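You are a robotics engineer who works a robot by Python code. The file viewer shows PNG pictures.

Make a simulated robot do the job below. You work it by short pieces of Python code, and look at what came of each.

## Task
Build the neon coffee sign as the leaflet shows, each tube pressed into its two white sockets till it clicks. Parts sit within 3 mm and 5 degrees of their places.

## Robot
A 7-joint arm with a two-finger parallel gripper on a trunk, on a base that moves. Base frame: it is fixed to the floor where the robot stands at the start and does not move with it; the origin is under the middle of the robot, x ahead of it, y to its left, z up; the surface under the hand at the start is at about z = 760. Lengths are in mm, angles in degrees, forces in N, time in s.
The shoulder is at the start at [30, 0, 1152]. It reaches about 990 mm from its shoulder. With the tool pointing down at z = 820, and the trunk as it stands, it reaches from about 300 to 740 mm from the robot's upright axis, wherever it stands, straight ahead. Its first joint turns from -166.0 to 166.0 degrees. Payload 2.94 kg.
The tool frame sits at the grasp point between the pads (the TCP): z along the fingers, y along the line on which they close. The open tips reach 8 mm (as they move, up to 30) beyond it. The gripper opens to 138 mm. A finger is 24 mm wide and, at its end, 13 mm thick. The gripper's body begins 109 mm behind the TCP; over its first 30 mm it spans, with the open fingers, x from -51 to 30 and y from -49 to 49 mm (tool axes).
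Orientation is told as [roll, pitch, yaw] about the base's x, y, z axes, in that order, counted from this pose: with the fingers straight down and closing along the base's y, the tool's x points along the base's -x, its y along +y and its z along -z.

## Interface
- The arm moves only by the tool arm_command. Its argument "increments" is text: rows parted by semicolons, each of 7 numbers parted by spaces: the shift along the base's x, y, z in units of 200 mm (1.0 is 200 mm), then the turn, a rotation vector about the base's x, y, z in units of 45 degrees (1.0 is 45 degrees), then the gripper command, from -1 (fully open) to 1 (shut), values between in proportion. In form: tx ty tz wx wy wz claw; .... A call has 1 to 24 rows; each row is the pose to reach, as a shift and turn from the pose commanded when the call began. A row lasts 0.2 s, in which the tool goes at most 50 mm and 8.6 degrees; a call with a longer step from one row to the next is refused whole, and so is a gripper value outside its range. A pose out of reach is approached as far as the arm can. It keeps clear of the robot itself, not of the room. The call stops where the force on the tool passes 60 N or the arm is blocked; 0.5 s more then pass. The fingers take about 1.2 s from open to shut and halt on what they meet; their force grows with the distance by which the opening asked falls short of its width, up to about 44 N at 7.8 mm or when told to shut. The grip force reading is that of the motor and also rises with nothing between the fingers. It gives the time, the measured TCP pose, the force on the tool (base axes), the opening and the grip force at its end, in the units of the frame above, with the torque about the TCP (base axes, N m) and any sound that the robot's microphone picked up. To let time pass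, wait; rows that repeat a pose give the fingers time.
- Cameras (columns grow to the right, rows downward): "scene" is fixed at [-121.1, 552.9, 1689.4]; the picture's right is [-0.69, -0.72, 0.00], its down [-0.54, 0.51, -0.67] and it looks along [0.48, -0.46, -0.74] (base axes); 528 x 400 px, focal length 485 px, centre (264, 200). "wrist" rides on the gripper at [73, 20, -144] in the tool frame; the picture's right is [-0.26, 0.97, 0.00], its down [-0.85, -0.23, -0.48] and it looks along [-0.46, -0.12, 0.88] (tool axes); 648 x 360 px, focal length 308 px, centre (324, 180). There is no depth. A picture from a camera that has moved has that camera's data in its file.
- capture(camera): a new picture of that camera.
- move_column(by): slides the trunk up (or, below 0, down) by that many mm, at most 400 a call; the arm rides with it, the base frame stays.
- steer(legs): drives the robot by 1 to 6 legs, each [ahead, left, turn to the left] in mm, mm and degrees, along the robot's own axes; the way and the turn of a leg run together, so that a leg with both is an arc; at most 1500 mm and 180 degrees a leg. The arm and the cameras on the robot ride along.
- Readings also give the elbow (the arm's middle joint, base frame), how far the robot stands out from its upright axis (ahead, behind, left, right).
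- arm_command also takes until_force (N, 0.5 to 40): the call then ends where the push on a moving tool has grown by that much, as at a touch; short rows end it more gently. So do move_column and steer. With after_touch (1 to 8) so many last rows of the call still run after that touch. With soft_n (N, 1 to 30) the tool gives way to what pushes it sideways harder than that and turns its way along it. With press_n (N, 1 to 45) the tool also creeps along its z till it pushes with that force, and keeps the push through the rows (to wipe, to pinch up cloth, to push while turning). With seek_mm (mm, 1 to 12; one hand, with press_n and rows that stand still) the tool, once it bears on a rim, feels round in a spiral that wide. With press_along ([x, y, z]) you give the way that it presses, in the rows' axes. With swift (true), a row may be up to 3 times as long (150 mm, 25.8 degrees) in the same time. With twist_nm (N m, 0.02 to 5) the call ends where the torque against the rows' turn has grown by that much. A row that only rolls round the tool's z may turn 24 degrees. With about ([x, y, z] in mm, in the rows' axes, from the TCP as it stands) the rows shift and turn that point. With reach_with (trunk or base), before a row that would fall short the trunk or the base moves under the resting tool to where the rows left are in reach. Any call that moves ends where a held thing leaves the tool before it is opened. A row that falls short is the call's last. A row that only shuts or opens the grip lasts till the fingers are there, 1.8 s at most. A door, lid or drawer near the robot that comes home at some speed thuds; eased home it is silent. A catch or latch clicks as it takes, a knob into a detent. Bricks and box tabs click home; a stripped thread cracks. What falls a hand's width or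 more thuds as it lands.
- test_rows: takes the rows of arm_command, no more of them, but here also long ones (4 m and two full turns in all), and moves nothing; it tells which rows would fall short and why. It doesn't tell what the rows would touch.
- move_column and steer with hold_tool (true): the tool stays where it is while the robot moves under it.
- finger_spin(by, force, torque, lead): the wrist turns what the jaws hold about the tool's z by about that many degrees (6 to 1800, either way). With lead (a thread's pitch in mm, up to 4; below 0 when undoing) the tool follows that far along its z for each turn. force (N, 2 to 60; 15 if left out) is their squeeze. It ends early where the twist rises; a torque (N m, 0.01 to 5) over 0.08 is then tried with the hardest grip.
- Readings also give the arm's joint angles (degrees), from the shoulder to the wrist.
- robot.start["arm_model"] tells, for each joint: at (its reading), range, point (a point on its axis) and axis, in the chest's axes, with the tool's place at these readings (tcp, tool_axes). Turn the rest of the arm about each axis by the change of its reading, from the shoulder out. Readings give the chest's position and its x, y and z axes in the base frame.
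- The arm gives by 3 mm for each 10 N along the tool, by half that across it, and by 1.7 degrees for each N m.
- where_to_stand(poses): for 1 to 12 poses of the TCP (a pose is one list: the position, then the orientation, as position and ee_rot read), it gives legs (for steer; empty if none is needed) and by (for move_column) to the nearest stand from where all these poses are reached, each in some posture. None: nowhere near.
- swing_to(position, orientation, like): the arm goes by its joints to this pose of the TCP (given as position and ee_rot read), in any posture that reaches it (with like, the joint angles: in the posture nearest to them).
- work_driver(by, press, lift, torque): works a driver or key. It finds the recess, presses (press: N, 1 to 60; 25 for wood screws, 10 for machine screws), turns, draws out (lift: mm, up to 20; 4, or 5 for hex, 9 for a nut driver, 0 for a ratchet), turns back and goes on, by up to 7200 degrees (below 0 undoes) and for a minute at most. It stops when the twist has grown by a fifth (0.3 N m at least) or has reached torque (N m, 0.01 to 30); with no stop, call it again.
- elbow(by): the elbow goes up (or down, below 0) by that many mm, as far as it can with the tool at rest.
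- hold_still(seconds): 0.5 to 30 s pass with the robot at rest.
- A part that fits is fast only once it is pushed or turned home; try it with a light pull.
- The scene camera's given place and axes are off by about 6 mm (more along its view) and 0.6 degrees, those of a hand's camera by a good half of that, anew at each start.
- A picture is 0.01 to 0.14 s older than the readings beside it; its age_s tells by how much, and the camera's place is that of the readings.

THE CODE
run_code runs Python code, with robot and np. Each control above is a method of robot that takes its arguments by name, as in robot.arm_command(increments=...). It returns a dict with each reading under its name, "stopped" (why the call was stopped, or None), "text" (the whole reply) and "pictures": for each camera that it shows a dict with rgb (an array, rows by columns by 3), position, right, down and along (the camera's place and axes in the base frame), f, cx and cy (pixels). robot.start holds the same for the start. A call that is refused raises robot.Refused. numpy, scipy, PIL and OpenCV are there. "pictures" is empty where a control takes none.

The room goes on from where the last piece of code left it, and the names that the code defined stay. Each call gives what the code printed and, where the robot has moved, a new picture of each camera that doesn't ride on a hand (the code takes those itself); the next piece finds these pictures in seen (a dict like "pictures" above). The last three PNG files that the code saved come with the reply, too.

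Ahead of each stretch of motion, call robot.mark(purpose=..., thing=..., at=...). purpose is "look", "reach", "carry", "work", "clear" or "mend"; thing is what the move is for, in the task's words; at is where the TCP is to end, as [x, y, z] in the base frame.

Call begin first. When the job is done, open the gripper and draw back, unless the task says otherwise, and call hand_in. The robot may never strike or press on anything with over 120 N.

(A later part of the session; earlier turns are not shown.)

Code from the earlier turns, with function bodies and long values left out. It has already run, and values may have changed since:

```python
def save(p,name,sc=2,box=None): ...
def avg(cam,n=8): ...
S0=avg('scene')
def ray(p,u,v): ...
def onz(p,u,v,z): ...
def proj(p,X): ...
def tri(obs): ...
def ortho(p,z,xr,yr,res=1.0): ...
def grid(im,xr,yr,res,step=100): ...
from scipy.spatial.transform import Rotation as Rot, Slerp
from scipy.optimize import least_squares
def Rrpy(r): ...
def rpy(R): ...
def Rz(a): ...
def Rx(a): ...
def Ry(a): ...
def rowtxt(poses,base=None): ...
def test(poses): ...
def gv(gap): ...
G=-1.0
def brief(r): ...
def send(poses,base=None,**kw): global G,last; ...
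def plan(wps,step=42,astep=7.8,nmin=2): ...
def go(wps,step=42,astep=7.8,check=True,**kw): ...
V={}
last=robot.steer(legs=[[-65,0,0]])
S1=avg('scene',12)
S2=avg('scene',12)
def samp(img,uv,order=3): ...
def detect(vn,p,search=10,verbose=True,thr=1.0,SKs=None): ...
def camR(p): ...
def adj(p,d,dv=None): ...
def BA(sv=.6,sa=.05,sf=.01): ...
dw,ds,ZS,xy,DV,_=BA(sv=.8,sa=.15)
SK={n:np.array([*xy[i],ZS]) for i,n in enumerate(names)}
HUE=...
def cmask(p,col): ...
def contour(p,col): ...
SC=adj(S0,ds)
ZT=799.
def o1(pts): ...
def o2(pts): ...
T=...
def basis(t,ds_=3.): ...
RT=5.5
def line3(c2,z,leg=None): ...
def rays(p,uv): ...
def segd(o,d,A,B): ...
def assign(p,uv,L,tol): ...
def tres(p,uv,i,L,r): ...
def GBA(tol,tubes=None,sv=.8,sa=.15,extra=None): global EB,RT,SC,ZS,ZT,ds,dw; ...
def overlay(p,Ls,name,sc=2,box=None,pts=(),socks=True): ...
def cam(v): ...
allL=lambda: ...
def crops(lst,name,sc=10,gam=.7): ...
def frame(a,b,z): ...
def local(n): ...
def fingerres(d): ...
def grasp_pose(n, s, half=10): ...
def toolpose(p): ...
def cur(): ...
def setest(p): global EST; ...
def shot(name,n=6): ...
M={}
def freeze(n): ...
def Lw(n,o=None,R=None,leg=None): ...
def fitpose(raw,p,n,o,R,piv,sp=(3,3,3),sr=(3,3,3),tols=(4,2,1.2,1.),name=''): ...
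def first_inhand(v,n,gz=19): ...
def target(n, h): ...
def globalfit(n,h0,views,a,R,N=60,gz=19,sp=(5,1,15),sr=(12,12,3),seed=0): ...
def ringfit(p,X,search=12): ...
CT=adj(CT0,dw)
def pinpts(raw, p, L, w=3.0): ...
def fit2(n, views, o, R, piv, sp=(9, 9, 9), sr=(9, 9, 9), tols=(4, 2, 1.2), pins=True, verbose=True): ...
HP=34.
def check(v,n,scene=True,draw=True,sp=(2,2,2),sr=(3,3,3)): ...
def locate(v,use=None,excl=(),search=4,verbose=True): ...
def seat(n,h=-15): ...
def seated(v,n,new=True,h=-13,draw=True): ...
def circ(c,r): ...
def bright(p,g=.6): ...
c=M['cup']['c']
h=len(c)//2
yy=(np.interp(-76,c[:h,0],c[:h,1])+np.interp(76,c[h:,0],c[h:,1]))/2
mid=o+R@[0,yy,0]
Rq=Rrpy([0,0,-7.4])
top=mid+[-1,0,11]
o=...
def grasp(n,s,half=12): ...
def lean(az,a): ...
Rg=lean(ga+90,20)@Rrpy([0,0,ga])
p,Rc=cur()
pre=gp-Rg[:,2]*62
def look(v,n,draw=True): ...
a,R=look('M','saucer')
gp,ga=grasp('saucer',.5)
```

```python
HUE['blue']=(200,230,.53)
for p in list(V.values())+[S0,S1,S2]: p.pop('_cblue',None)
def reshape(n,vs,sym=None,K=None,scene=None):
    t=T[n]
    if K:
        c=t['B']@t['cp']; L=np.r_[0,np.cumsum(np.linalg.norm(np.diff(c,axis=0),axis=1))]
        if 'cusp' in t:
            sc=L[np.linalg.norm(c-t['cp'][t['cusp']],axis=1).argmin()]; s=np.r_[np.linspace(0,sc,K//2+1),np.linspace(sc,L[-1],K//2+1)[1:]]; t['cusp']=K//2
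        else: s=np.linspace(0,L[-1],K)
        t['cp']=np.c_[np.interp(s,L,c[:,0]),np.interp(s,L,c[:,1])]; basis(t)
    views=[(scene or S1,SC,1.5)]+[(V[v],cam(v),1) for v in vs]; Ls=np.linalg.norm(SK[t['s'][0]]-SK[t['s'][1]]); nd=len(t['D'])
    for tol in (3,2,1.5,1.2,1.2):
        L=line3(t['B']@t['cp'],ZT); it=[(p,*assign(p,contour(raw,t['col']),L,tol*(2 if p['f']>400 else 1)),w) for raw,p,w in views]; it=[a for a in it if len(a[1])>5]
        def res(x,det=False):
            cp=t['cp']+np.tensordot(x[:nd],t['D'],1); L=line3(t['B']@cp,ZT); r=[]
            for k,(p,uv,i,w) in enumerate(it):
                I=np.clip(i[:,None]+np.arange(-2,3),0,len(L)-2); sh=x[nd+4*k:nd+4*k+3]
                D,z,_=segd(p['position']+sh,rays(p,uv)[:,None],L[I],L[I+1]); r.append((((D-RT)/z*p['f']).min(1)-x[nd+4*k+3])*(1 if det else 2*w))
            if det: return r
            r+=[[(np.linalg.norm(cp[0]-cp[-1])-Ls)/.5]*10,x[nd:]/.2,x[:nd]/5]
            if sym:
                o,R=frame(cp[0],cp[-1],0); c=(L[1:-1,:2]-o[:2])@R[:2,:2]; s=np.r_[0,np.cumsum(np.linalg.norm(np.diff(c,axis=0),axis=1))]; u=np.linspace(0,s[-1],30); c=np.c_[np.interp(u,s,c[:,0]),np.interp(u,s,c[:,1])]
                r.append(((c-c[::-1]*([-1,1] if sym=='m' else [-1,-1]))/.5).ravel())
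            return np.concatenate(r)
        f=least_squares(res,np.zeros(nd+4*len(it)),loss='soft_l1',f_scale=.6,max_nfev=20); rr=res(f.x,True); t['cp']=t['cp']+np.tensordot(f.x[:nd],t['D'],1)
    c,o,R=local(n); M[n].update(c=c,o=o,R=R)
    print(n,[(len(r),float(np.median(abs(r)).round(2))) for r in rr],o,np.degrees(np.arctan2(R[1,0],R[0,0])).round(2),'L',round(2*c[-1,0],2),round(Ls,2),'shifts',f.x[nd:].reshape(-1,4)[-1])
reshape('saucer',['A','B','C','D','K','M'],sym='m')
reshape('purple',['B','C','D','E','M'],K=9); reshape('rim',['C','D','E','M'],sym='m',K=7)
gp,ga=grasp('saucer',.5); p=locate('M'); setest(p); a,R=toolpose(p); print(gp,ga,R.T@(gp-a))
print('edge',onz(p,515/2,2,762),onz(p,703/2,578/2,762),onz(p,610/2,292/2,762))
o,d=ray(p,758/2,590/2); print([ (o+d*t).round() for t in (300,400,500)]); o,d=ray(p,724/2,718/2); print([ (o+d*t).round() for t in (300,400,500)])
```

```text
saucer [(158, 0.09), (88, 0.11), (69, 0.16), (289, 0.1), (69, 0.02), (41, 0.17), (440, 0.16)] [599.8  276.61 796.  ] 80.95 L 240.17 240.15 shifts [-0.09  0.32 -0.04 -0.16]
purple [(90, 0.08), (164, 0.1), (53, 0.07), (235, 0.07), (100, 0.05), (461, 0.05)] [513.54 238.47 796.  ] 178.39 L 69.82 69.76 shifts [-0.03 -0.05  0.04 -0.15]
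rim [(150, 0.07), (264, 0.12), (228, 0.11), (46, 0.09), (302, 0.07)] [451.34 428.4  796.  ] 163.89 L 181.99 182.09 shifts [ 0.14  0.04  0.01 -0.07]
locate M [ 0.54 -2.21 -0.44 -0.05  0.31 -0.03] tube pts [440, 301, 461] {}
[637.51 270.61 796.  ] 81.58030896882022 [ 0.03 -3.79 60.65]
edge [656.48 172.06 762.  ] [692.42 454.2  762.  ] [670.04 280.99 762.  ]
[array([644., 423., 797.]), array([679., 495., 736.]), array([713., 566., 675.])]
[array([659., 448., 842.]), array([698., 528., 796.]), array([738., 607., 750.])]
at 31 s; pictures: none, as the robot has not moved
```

```python
Rg=lean(171,20)@Rrpy([0,0,81]); GG=gv(6)
q=gp-Rg[:,2]*16
go([(gp-Rg[:,2]*40,Rg,gv(21)),(q,Rg,gv(21))],step=18)
p,R=cur(); send([(p,R,GG),(p,R,GG)])
def first_inhand(v,n,gz=16,draw=True):
    shot(v); V[v]['scene']=avg('scene',6); M[n]['state']='hand'; p=locate(v); setest(p); a,R=toolpose(p)
    o,Rw=fit2(n,[(V[v],p,2),(V[v]['scene'],SC,2)],M[n]['o'],M[n]['R'],a+R[:,2]*gz,sp=(1,1,1),sr=(1,1,1))
    M[n]['h']=(R.T@(o-a),R.T@Rw); M[n]['gz']=gz; Lh=Lw(n,*M[n]['h'])[1:-1]; k=np.linalg.norm(Lh[:,:2],axis=1).argmin()
    print('in hand at',Lh[k],'tilt',np.degrees(Rw[:2,2]))
    if draw: overlay(p,[Lw(n,o,Rw,HP)],'w.png')
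first_inhand('N','saucer')
```

```text
t 32.2 pos [630.7, 273.8, 809.9] rot [-20.7, 0.0, 81.3] F [0.3, -0.2, 0.7] T [0.0, -0.02, 0.01] gap 20.4 gf 0.1 stop None
  q [-20.3, 68.2, 12.9, 61.2, -37.8, 39.0, -30.6] base [-64.3, 4.2, 0.1] {"joints allow a turn about the tool's z of": [250.0, -150.0]}
t 32.9 pos [630.7, 273.7, 809.8] rot [-20.8, 0.0, 81.3] F [0.8, -0.6, 0.5] T [-0.01, 0.02, 0.02] gap 10.3 gf 17.1 stop None
  q [-20.3, 68.2, 12.9, 61.3, -37.8, 38.9, -30.6] base [-64.3, 4.2, 0.1] {'mean force': [-0.15, 0.17, -0.02], "joints allow a turn about the tool's z of": [250.0, -150.0]}
locate N [-0.51 -2.33  0.55 -0.25  0.04  0.12] tube pts [170, 377] {}
fit saucer [(293, 0.16), (133, 0.08), (4, 0.26)] x [ 0.94  0.1  -1.22  0.3   0.57  0.63 -0.02 -0.1  -1.25] sd [0.26 0.24 0.47 0.27 0.81 0.17]
in hand at [ 1.03 -0.46 18.9 ] tilt [ 0.57 -0.3 ]
at 33 s; pictures: scene, w.png
```

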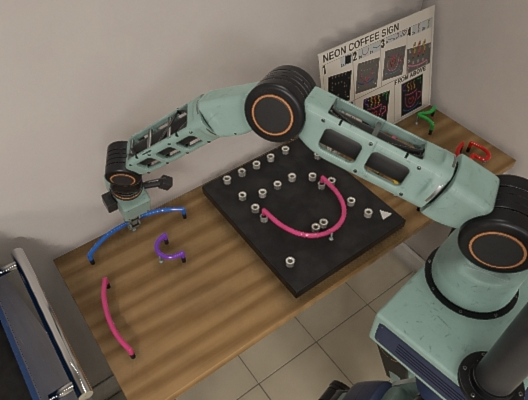

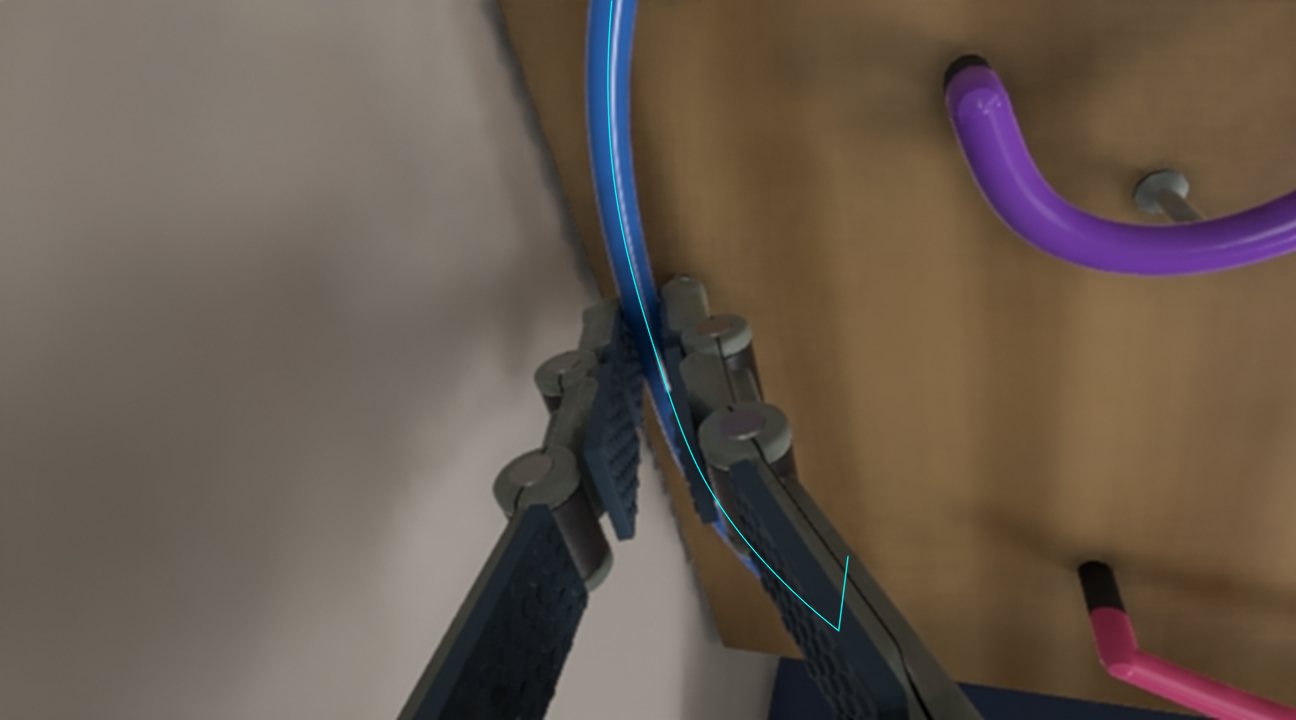

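```python
p,R=cur()
robot.mark(purpose='carry',thing='blue saucer tube',at=list(target('saucer',-12)[0]))
go([(p+[-10,0,45],R,GG),(p+[-100,-30,105],Rz(-15)@R,GG)],step=36)
h0=M['saucer']['h']
L=check('O','saucer')
def drift(n,h0):
    oh,Rh=M[n]['h']; print('drift',oh-h0[0],Rot.from_matrix(Rh@h0[1].T).as_rotvec(degrees=True))
drift('saucer',h0); overlay(adj(V['O']['scene'],ds),[L],'s.png',6,(70,130,260,290))
```

```text
t 34.6 pos [530.7, 242.4, 917.2] rot [-20.8, -0.4, 66.4] F [0.3, -0.4, -0.5] T [-0.02, 0.03, 0.0] gap 10.3 gf 17.0 stop None
  q [-25.6, 44.3, 7.1, 89.3, -35.4, 39.0, -9.7] base [-64.3, 4.2, 0.1] {"joints allow a turn about the tool's z of": [250.0, -180.0]}
locate O [ 0.13 -1.48  0.79  0.   -0.07 -0.04] tube pts [388, 284] {}
fit saucer [(316, 0.26), (193, 0.09), (3, 0.06)] x [-0.63 -0.36  0.66 -0.94 -1.66 -0.1  -0.13 -0.12 -1.42] sd [0.2  0.16 0.32 0.21 0.56 0.1 ]
pin tips - sockets [163.84  62.8   60.33] [290.12 521.26  62.88] tilt [-1.59  0.03] tool [530.46 242.19 917.82] [-20.83  -0.31  66.3 ]
drift [0.54 0.51 0.4 ] [1.9  0.21 0.01]
at 35 s; pictures: scene, w.png, s.png
```

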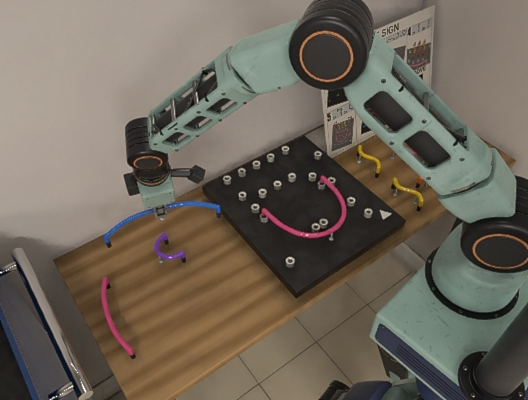

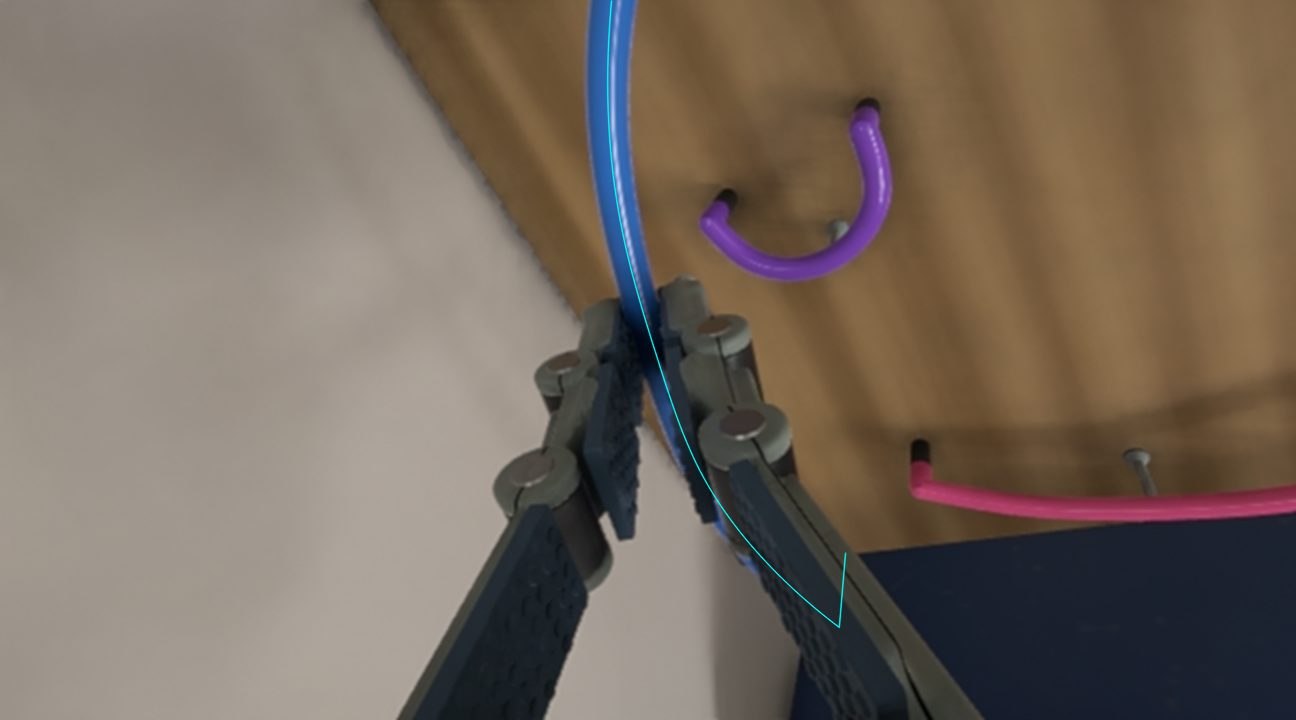

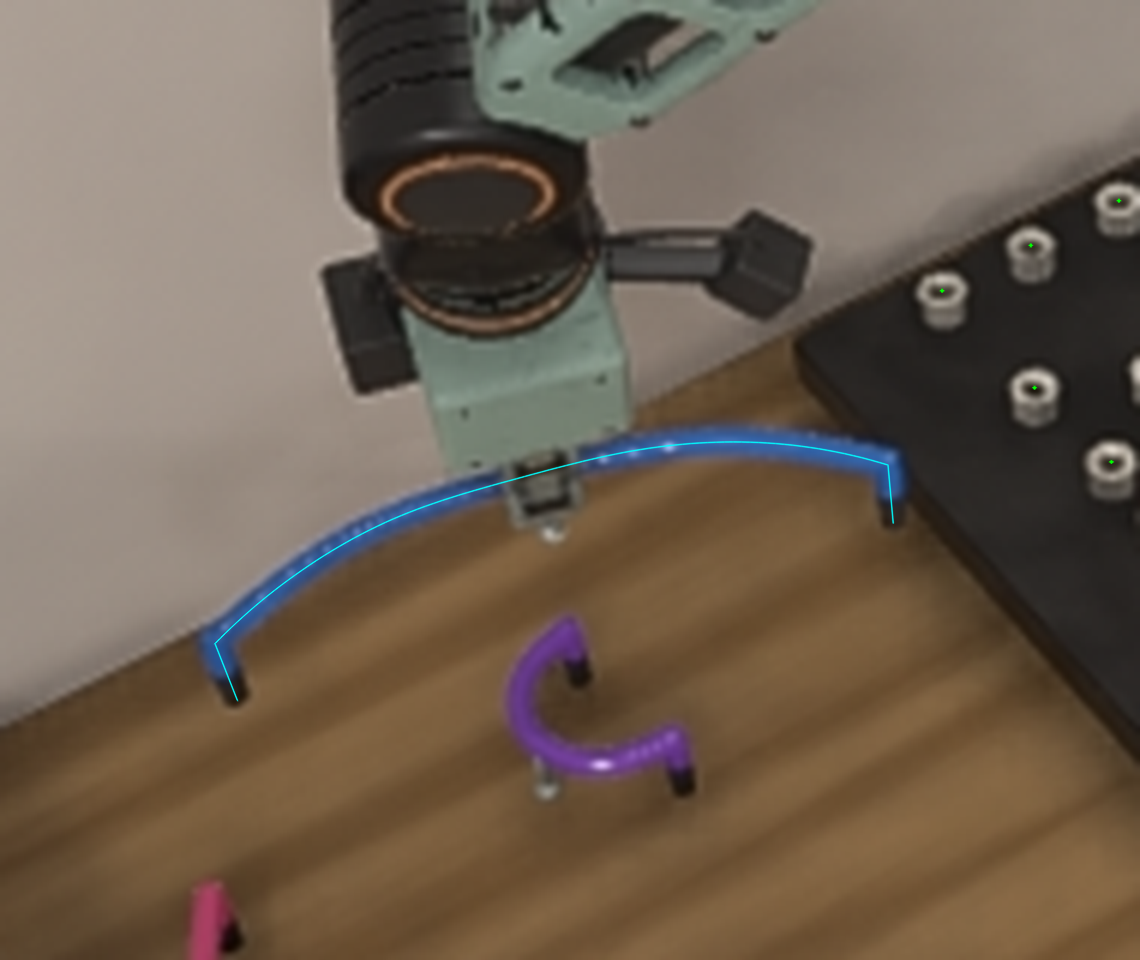

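```python
n='saucer'; pN=cam('N'); a,R=toolpose(pN)
o,Rw=fit2(n,[(V['N'],pN,2),(V['N']['scene'],SC,2)],M[n]['o'],M[n]['R'],a+R[:,2]*18,sp=(1,1,.3),sr=(.2,.2,1),pins=False)
M[n]['h']=(R.T@(o-a),R.T@Rw); M[n]['gz']=18; h0=M[n]['h']
p,R=cur(); pt,Rt=target(n,6); print(pt,rpy(Rt))
go([([420,170,915],Rz(-55)@R,GG),([330,70,908],Rz(-110)@R,GG),(pt+[3,3,38],Rt,GG),(pt,Rt,GG)],step=36)
L=check('P',n,sp=(.7,.7,.7),sr=(.6,.6,.6)); drift(n,h0)
def sview(v,L,sc=8):
    uv=proj(SC,L); b=np.r_[uv.min(0)-25,uv.max(0)+25].astype(int); overlay(bright(adj(V[v]['scene'],ds),.75),[L],'s.png',sc,tuple(b.tolist()))
sview('P',L)
```

```text
fit saucer [(293, 0.16), (132, 0.09)] x [ 0.71  0.22 -0.81  0.3   0.04  0.73 -0.04 -0.1   0.  ] sd [0.3  0.33 0.57 0.38 0.21 0.25]
[244.43 -33.36 861.56] [-20.74   0.58 -97.71]
t 39.8 pos [246.1, -29.0, 860.5] rot [-20.6, 0.6, -97.6] F [0.1, 0.4, 0.5] T [0.02, 0.0, 0.01] gap 10.3 gf 17.2 stop None
  q [-10.0, 35.4, -19.3, 126.6, 17.4, 41.9, 74.3] base [-64.3, 4.2, 0.1] {"joints allow a turn about the tool's z of": [140.0, -320.0]}
locate P [ 1.71 -1.5  -0.59  0.11  0.03  0.12] tube pts [876, 33] {'hanB': 0.1, 'heaR': 0.1, 'heaL': 0.0}
fit saucer [(287, 0.2), (169, 0.14), (4, 0.43)] x [ 0.5   0.    1.01  0.94 -0.15 -0.19  0.1   0.08 -1.07] sd [0.07 0.17 0.13 0.13 0.4  0.06]
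pin tips - sockets [3.5  0.91 8.35] [3.09 1.   3.44] tilt [-0.32 -1.14] tool [247.   -33.07 860.34] [-20.6    0.8  -97.62]
drift [-0.04  0.1  -1.13] [-0.02  0.96 -0.15]
at 40 s; pictures: scene, w.png, s.png
```

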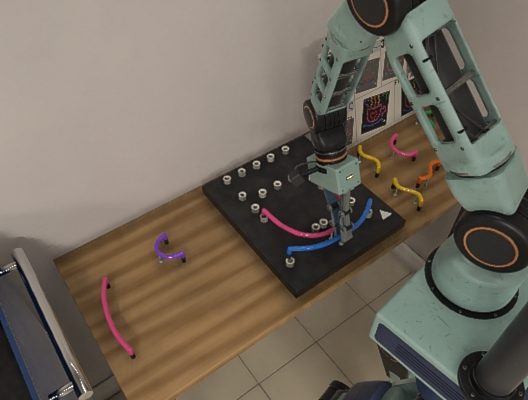

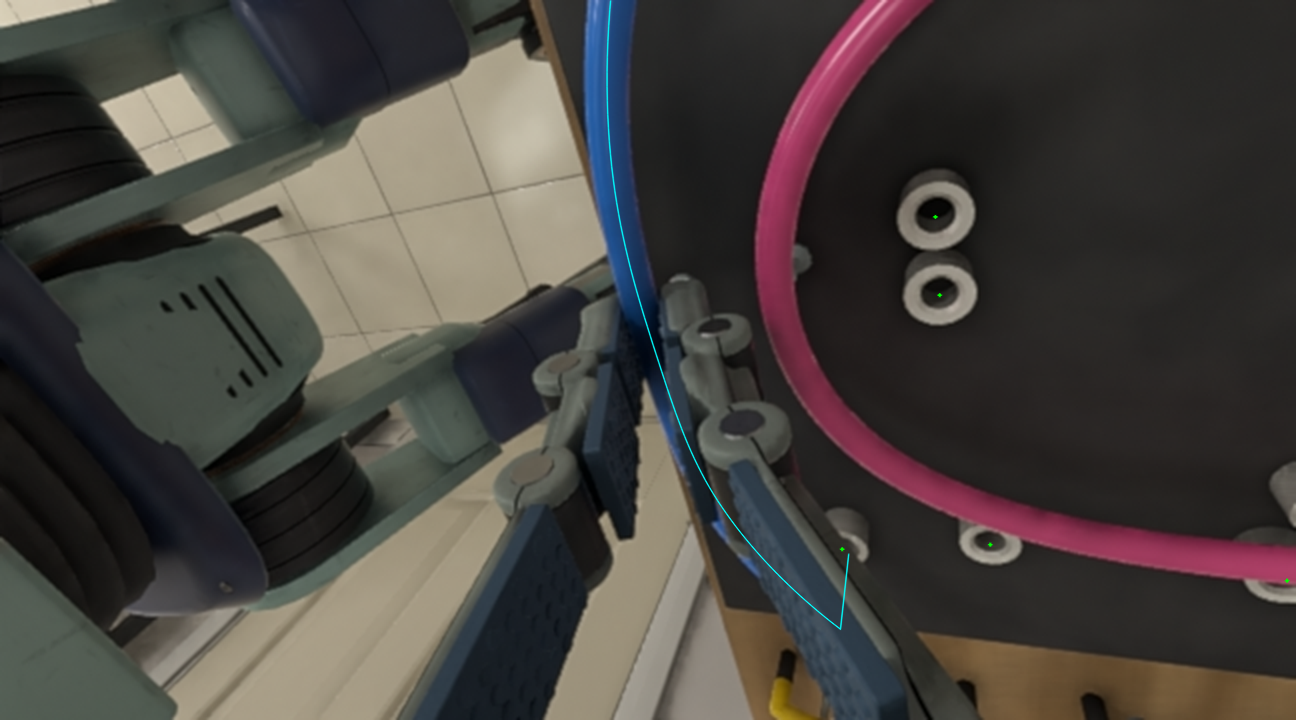

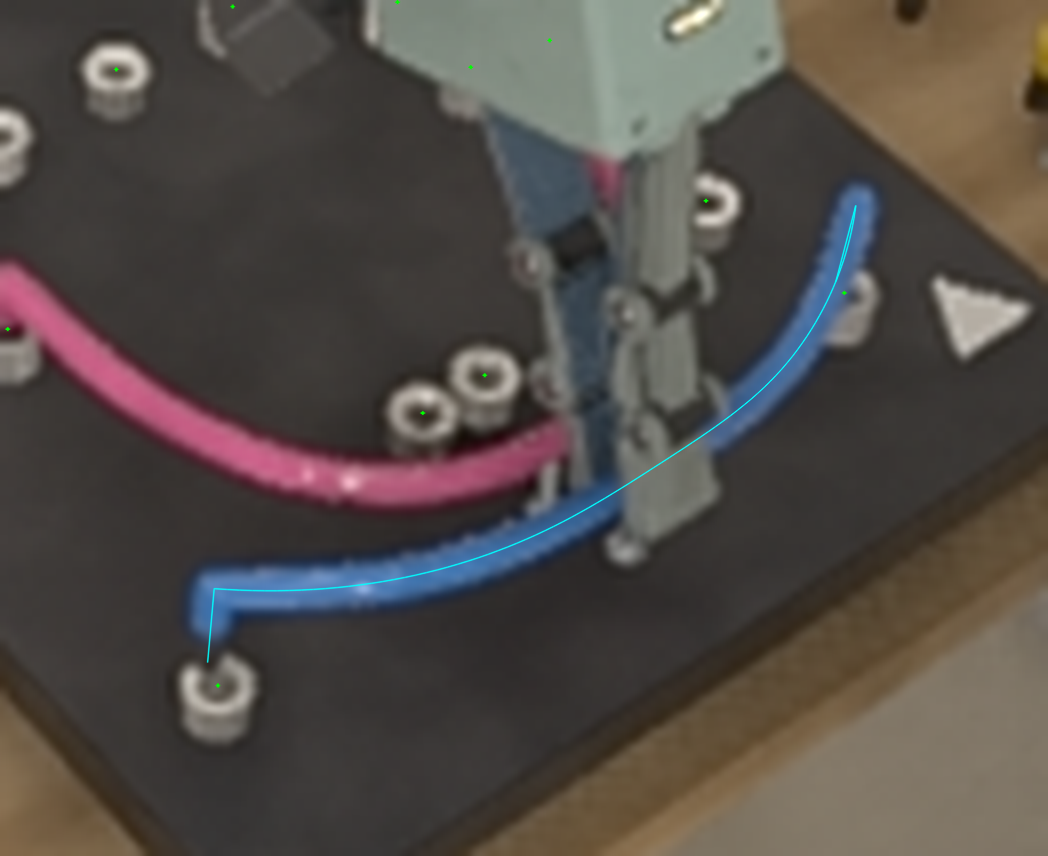

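```python
n='saucer'; Ls=np.linalg.norm(SK['sauL']-SK['sauR']); u=np.linspace(-1,1,81)
def shp(s): return np.c_[u*Ls/2,-s[0]*(1-u*u)-s[1]*(u*u-u**4)]
hv=['N','O','P']; TP={v:toolpose(cam(v)) for v in hv}; tv=['A','B','C','D','K','M']
def pm(o,R,x,piv): Q=Rot.from_rotvec(x[3:6],degrees=True).as_matrix(); return piv+Q@(o-piv)+x[:3],Q@R
def build(x):
    L0=line3(shp(x[:2]),0); oh,Rh=pm(*h0,x[2:8],np.array([0,0,18.])); Lh=L0@Rh.T+oh; out=[]
    for k,v in enumerate(hv):
        a,R=pm(*TP[v],x[11+6*k:17+6*k],TP[v][0]); out+=[(V[v],CT,Lh,1.),(V[v]['scene'],SC,Lh@R.T+a,3)]
    Lt=L0@(Rz(x[10])@M[n]['R']).T+M[n]['o']+[x[8],x[9],0]
    return out+[(S1,SC,Lt,3)]+[(V[v],cam(v),Lt,1.5) for v in tv],(oh,Rh)
x=np.r_[37.5,2,np.zeros(27+13)]
for tol in (3,2,1.2):
    it=[assign(p,contour(raw,'blue'),L,tol*(2 if p['f']>400 else 1)) for raw,p,L,w in build(x)[0]]
    def res(x,det=False):
        r=[]
        for k,((raw,p,L,w),(uv,i)) in enumerate(zip(build(x)[0],it)):
            I=np.clip(i[:,None]+np.arange(-2,3),0,len(L)-2); D,z,_=segd(p['position'],rays(p,uv)[:,None],L[I],L[I+1]); r.append((((D-RT)/z*p['f']).min(1)-x[29+k])*(1 if det else w))
        if det: return r
        return np.concatenate(r+[x[2:11]/3,x[11:29]/np.tile([.3,.3,.3,.1,.1,.1],3),x[29:]/.3])
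    x=least_squares(res,x,loss='cauchy',f_scale=.6,max_nfev=30).x
print(x,[float(np.median(abs(r)).round(2)) for r in res(x,True)])
M[n]['c']=shp(x[:2]); M[n]['h']=build(x)[1]; a,R=pm(*TP['P'],x[23:29],TP['P'][0]); EST=(last,a,R)
oh,Rh=M[n]['h']; L=Lw(n,a+R@oh,R@Rh,HP); print(L[0]-SK['sauL'],L[-1]-SK['sauR'],np.degrees((R@Rh)[:2,2])); sview('P',L); overlay(cam('P'),[L],'w.png')
```

```text
[40.51 20.7  -4.11  1.24  3.3   0.91  1.24 -0.61 -1.84  0.27 -0.09  0.27 -4.38  0.08  0.   -0.   -1.46 -0.62 -5.34 -0.01  1.43 -0.01 -0.01  4.72
  0.03 -0.02  0.01 -0.01  0.    0.14 -0.09  0.05 -0.09  0.34  0.16 -0.07 -0.12 -0.05 -0.32 -0.3  -0.11 -0.17] [0.14, 0.1, 0.21, 0.13, 0.24, 0.12, 0.17, 0.2, 0.36, 0.13, 0.09, 0.38, 0.22]
[ 6.02 -2.47  4.06] [ 6.98 -2.5  -2.69] [ 0.54 -1.69]
at 40 s; pictures: s.png, w.png
```

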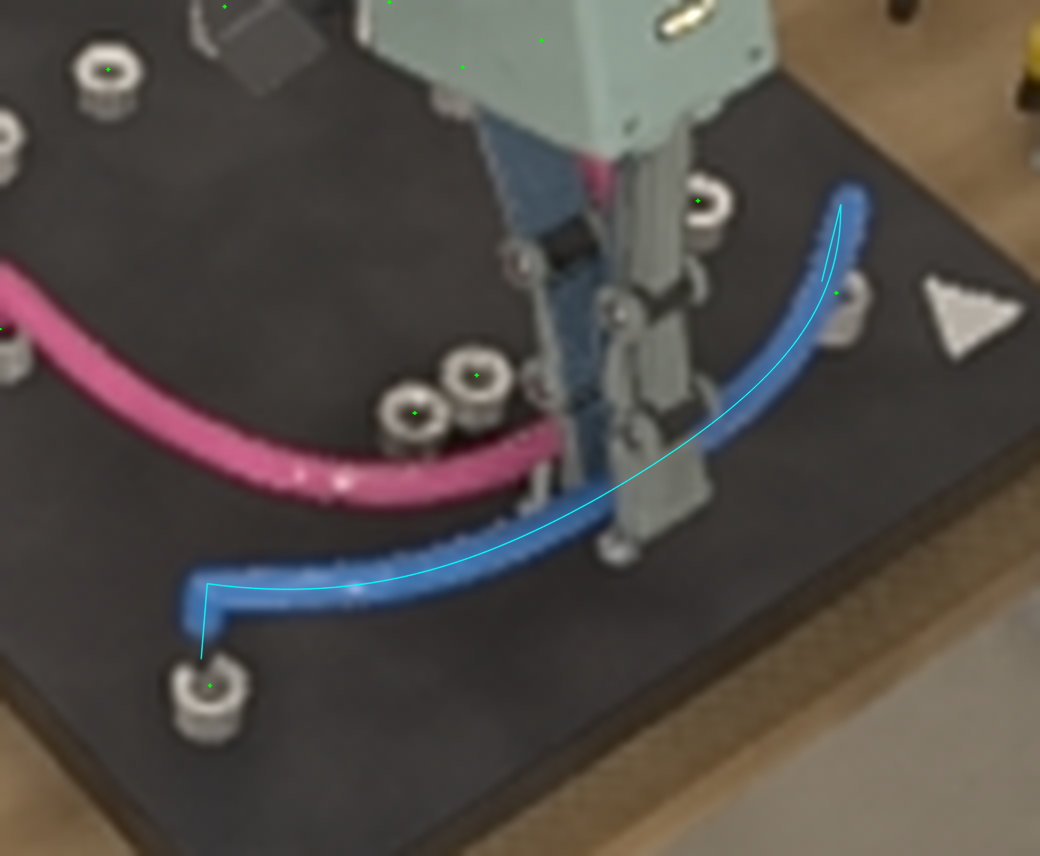

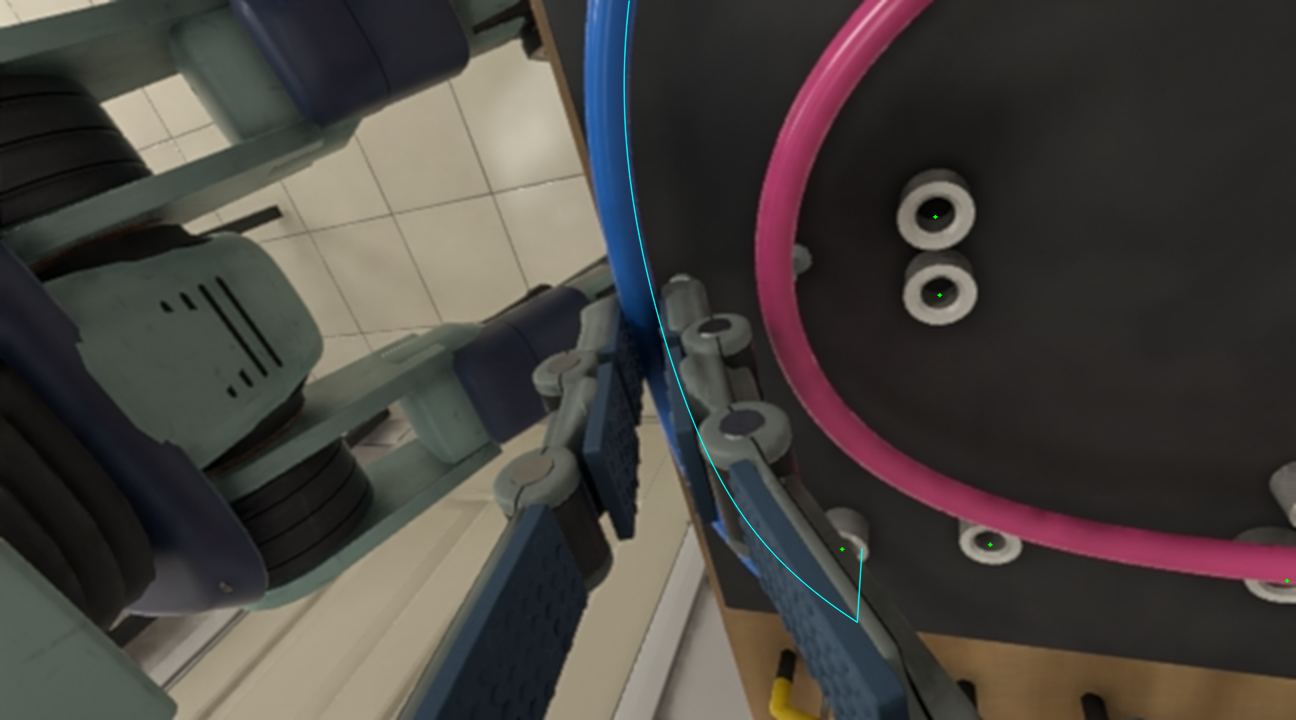

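```python
def rob(r,s): return np.sign(r)*s*np.sqrt(np.log1p((r/s)**2))
Bm=np.stack([u**(2*k)-u**(2*k+2) for k in range(5)],1); Bm=np.linalg.qr(Bm)[0]*9
c0=local('saucer')[0]; s0=np.linalg.lstsq(Bm,np.interp(u*Ls/2,c0[:,0],c0[:,1]),rcond=None)[0]
def shp(x): return np.c_[u*Ls/2,Bm@np.r_[x[:2],x[-3:]]]
def build(x):
    L0=line3(shp(x),0); oh,Rh=pm(*h0,x[2:8],np.array([0,0,18.])); Lh=L0@Rh.T+oh; out=[]
    for k,v in enumerate(hv):
        a,R=pm(*TP[v],x[11+6*k:17+6*k],TP[v][0]); out+=[(V[v],CT,Lh,1.),(V[v]['scene'],SC,Lh@R.T+a,3)]
    Lt=L0@(Rz(x[10])@M[n]['R']).T+M[n]['o']+[x[8],x[9],0]
    return out+[(S1,SC,Lt,3)]+[(V[v],cam(v),Lt,1.5) for v in tv],(oh,Rh)
x=np.r_[s0[:2],np.zeros(27+13),s0[2:]]
for tol in (2,1.5,1.2):
    it=[assign(p,contour(raw,'blue'),L,tol*(2 if p['f']>400 else 1)) for raw,p,L,w in build(x)[0]]
    def res(x,det=False):
        r=[]
        for k,((raw,p,L,w),(uv,i)) in enumerate(zip(build(x)[0],it)):
            I=np.clip(i[:,None]+np.arange(-2,3),0,len(L)-2); D,z,_=segd(p['position'],rays(p,uv)[:,None],L[I],L[I+1]); e=((D-RT)/z*p['f']).min(1)-x[29+k]; r.append(e if det else w*rob(e,.3))
        if det: return r
        return np.concatenate(r+[x[2:11]/2,x[11:29]/np.tile([.4,.4,.4,.15,.15,.15],3),x[29:42]/.2])
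    x=least_squares(res,x,max_nfev=30).x
print(x,[float(np.median(abs(r)).round(2)) for r in res(x,True)]); print(shp(x)[:41:4].T)
M[n]['c']=shp(x); M[n]['h']=build(x)[1]; a,R=pm(*TP['P'],x[23:29],TP['P'][0]); EST=(last,a,R)
oh,Rh=M[n]['h']; L=Lw(n,a+R@oh,R@Rh,HP); print(L[0]-SK['sauL'],L[-1]-SK['sauR'],np.degrees((R@Rh)[:2,2])); sview('P',L); overlay(cam('P'),[L],'w.png')
```

```text
[29.07  1.47  0.31 -0.69 -0.47  0.26  0.74  0.17  0.82  0.25  0.05 -0.15  0.26 -0.19  0.15  0.01 -0.17 -0.18 -0.16 -0.2  -0.02 -0.05 -0.01  0.45
  0.01  0.13  0.07 -0.07  0.08 -0.12 -0.1  -0.19 -0.1   0.1   0.1  -0.08 -0.12 -0.11 -0.29 -0.3  -0.1  -0.16 -0.58  0.04 -0.03] [0.17, 0.08, 0.1, 0.1, 0.26, 0.09, 0.15, 0.1, 0.11, 0.08, 0.05, 0.07, 0.1]
[[-120.07 -108.07  -96.06  -84.05  -72.04  -60.04  -48.03  -36.02  -24.01  -12.01    0.  ]
 [   0.     -8.21  -15.82  -22.5   -27.87  -31.8   -34.44  -36.08  -37.02  -37.48  -37.62]]
[3.18 1.04 7.52] [2.16 1.21 3.57] [-0.06 -0.94]
at 40 s; pictures: s.png, w.png
```

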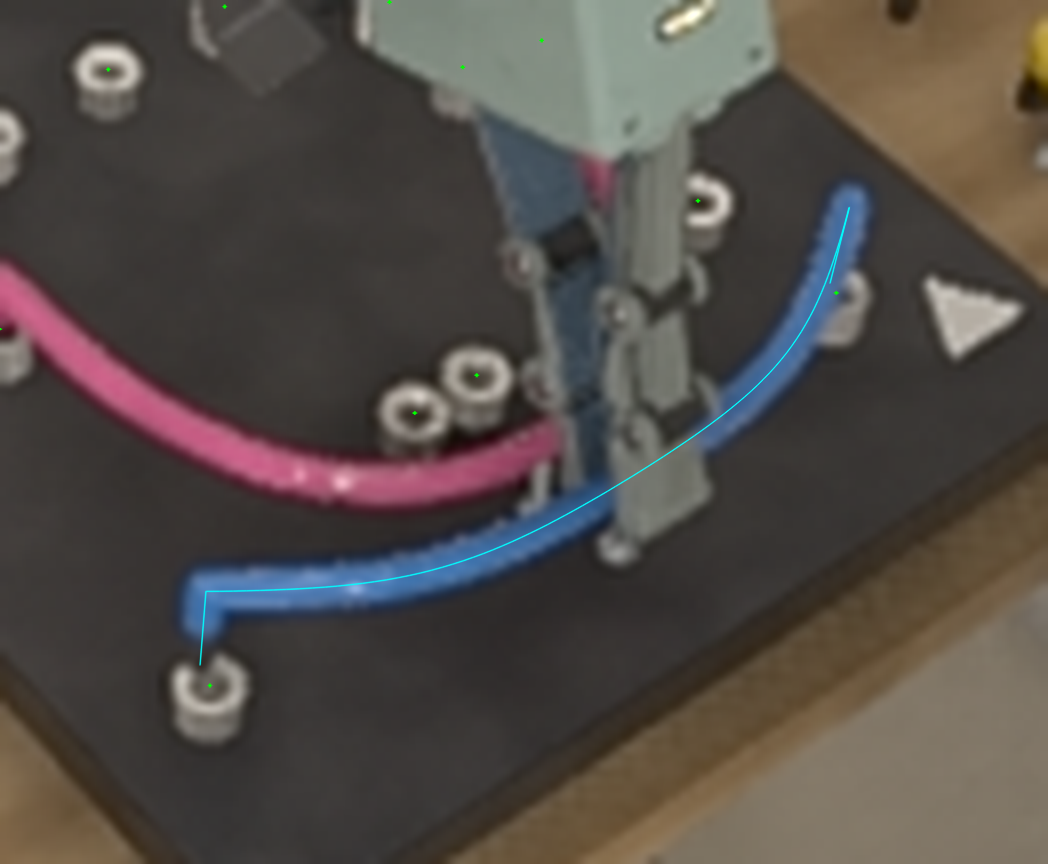

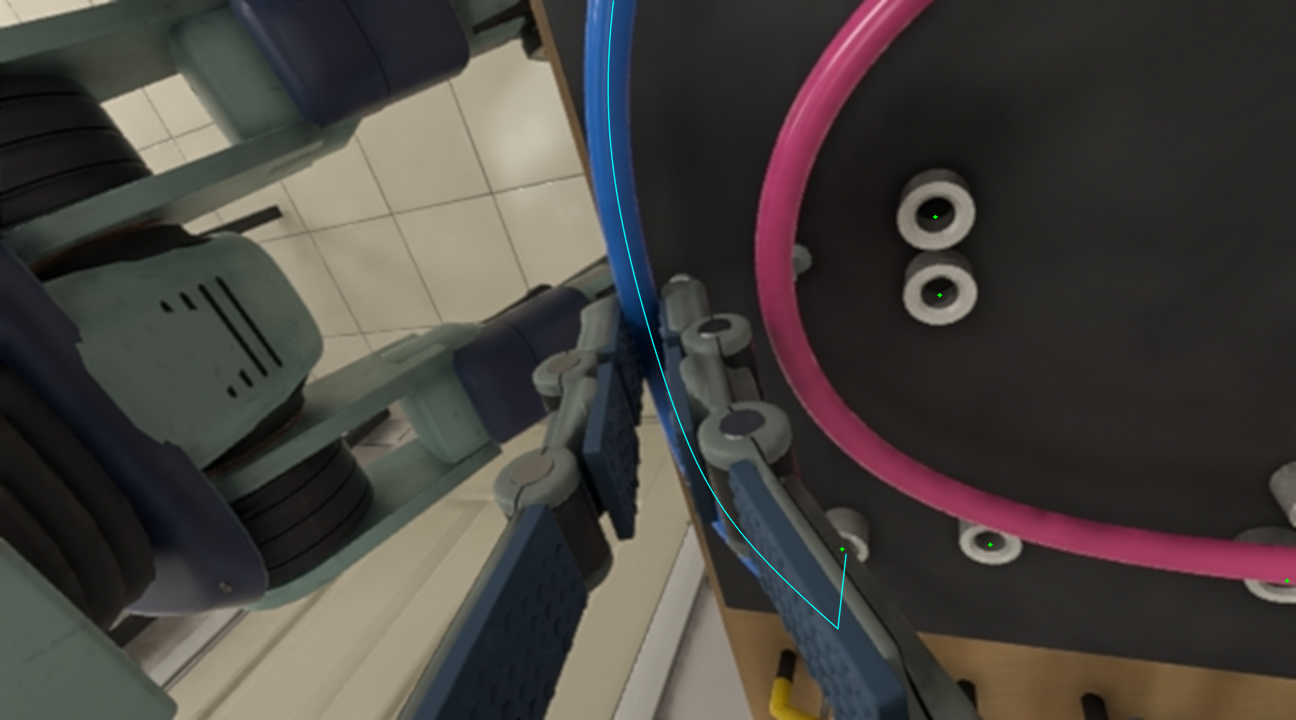

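```python
def insert(n,label,hs=(3,1,-2,-5,-8,-11),f=8):
    robot.mark(purpose='work',thing=label,at=list(target(n,-13)[0]))
    return send([(*target(n,h),G) for h in hs],until_force=f)
h0=M[n]['h']
insert('saucer','blue saucer tube into its sockets')
L=check('Q',n,sp=(.7,.7,.7),sr=(1,1,.6)); drift(n,h0); sview('Q',L)
```

```text
t 41.3 pos [242.2, -31.9, 843.6] rot [-20.2, 0.1, -97.4] F [0.8, 2.2, 0.0] T [0.07, -0.09, 0.06] gap 10.3 gf 16.6 stop None
  q [-9.6, 37.7, -18.5, 127.0, 18.3, 38.9, 73.7] base [-64.3, 4.2, 0.1] {"joints allow a turn about the tool's z of": [140.0, -320.0]}
locate Q [ 0.52 -0.54  0.69  0.17 -0.09  0.11] tube pts [889] {'hanB': 0.1, 'heaR': 0.1, 'heaL': 0.0}
fit saucer [(273, 0.09), (163, 0.12), (4, 0.43)] x [-0.02 -0.24  0.53 -0.07  0.16  0.25  0.25  0.09 -0.64] sd [0.07 0.22 0.13 0.13 0.41 0.07]
pin tips - sockets [-1.35 -0.4  -9.75] [ -0.69  -0.48 -10.6 ] tilt [-0.04 -0.2 ] tool [243.72 -33.99 844.2 ] [-20.32   0.23 -97.38]
drift [-0.07 -0.14 -0.42] [ 0.15 -0.17 -0.2 ]
at 41 s; pictures: scene, w.png, s.png
```

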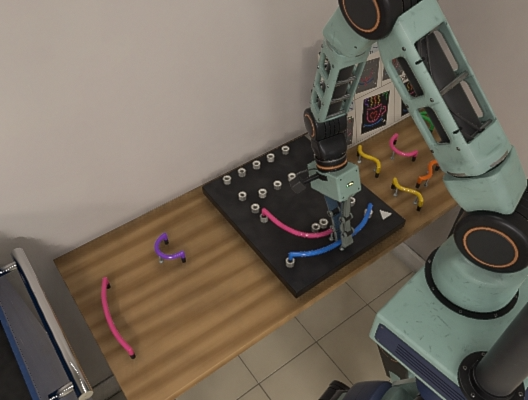

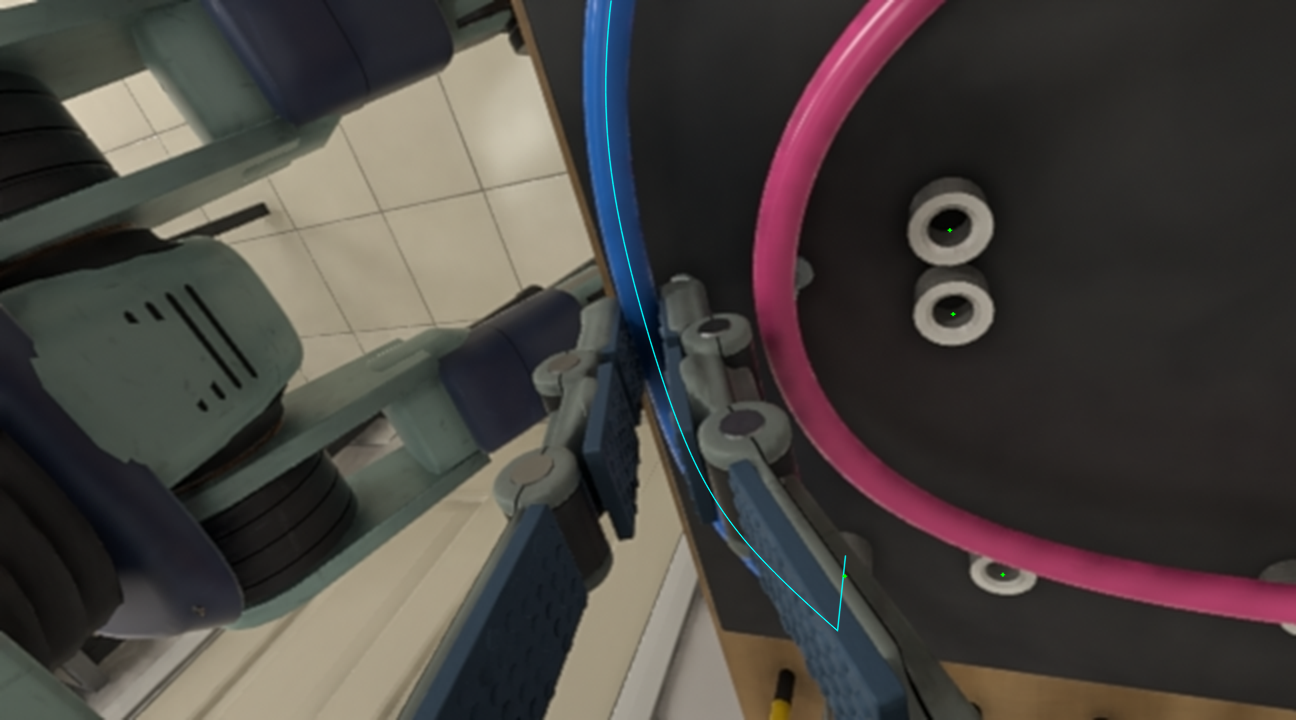

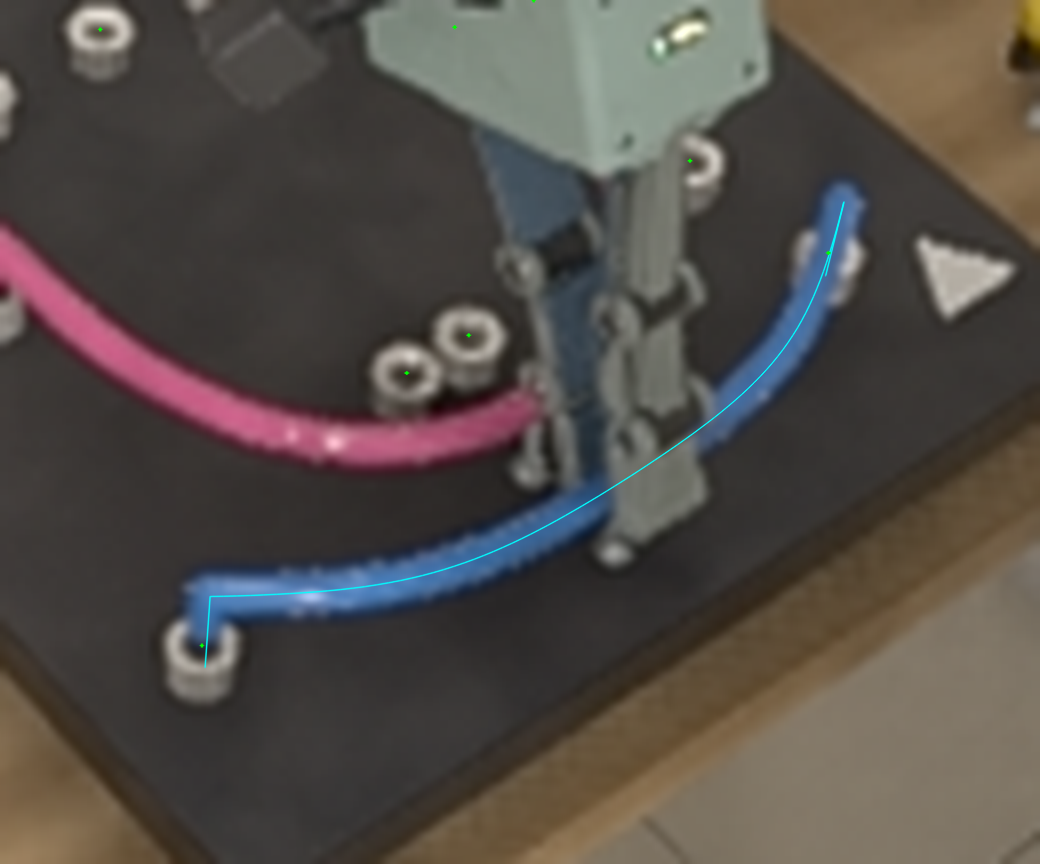

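```python
def press(f=22,depth=11,dx=(0,0)):
    p,R=cur(); z=R[:,2]; d=np.array([0,0,-1.]); d=d+z*(z@d); d/=-d[2]
    return send([(p+d*k+np.r_[dx,0],R,G) for k in np.arange(2,depth+.1,1.5)],until_force=f)
r=press(22,11,(.5,.7))
L=check('R',n,sp=(1,1,2),sr=(1,1,.6)); drift(n,h0)
```

```text
t 43.3 pos [243.0, -30.6, 840.0] rot [-20.4, -0.1, -97.6] F [-0.6, -1.3, 0.6] T [-0.05, 0.0, 0.05] gap 10.0 gf 17.0 stop stopped in row 7: the force on the tool changed by as much as was asked; the commanded pose now lies on the row's line, as far along as the tool got
  q [-9.8, 38.2, -18.5, 126.7, 18.4, 38.9, 74.0] base [-64.3, 4.2, 0.1] {"joints allow a turn about the tool's z of": [140.0, -320.0], 'stopped in row 7': "the force on the tool changed by as much as was asked; the commanded pose now lies on the row's line, as far along as the tool got"}
locate R [ 0.74 -1.97  0.41  0.09 -0.06  0.05] tube pts [885] {'hanB': 0.1, 'heaR': 0.1, 'heaL': 0.0}
fit saucer [(263, 0.09), (160, 0.11), (4, 0.39)] x [ 0.27 -0.04  0.79  0.21  0.88  0.05  0.21  0.08 -0.82] sd [0.07 0.23 0.14 0.14 0.44 0.07]
pin tips - sockets [ -0.88   0.39 -12.55] [ -0.53   0.34 -13.22] tilt [ 0.97 -0.28] tool [244.4  -33.13 841.34] [-20.44   0.09 -97.5 ]
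drift [-0.05  0.06 -0.71] [ 1.04 -0.1  -0.28]
at 43 s; pictures: scene, w.png
```

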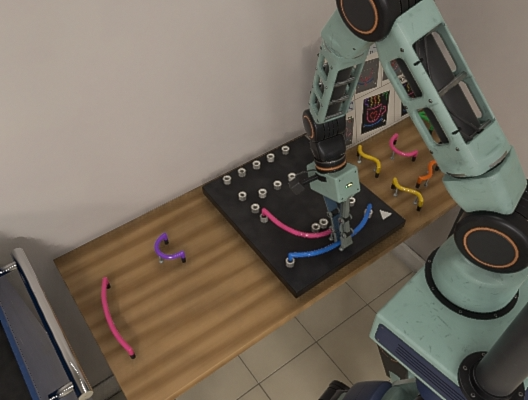

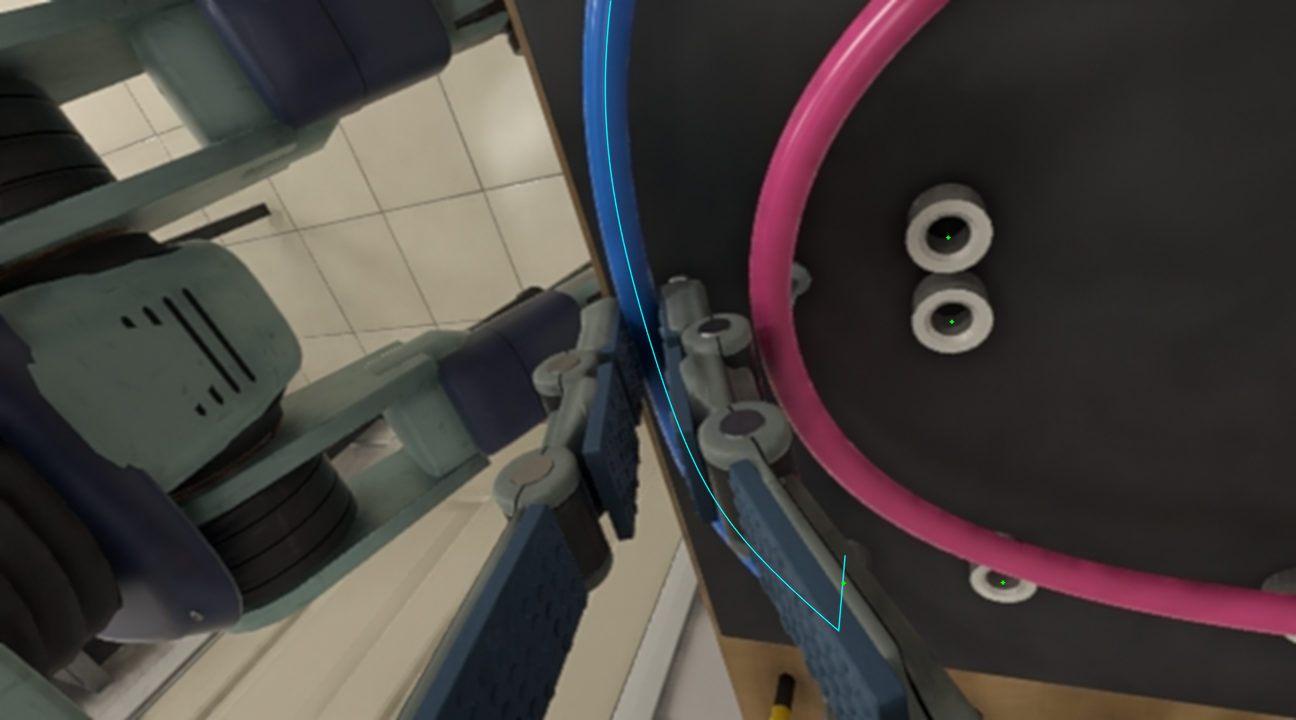

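```python
p,R=cur()
r=send([(p+[.05*k,0,-k],lean(-7,.08*k)@R,G) for k in np.arange(2,16.1,2)],until_force=35)
L=check('S',n,sp=(1,1,2),sr=(1,1,.6)); drift(n,h0)
```

```text
t 45.2 pos [243.3, -31.6, 836.9] rot [-21.9, -0.2, -97.5] F [-3.9, -0.5, 33.6] T [0.0, -0.01, 0.02] gap 12.2 gf 23.0 stop None
  q [-9.7, 40.0, -18.4, 125.0, 18.3, 40.4, 74.1] base [-64.3, 4.2, 0.1] {"joints allow a turn about the tool's z of": [140.0, -320.0], 'heard': 'snap'}
locate S [ 1.56 -1.65  2.27  0.09 -0.11  0.04] tube pts [871] {'heaR': 0.2, 'heaL': 0.1}
fit saucer [(274, 0.08), (162, 0.1), (2, 1.39)] x [ 0.47 -0.11  3.44 -0.29 -1.37  0.03  0.18  0.08 -0.1 ] sd [0.07 0.24 0.13 0.07 0.39 0.07]
pin tips - sockets [ -1.16   0.06 -13.08] [ -1.17   0.06 -13.01] tilt [ 0.97 -0.11] tool [243.87 -33.21 837.56] [-21.8    0.02 -97.62]
drift [-0.07 -1.13 -4.93] [-0.35 -0.21 -0.27]
at 45 s; pictures: scene, w.png
```

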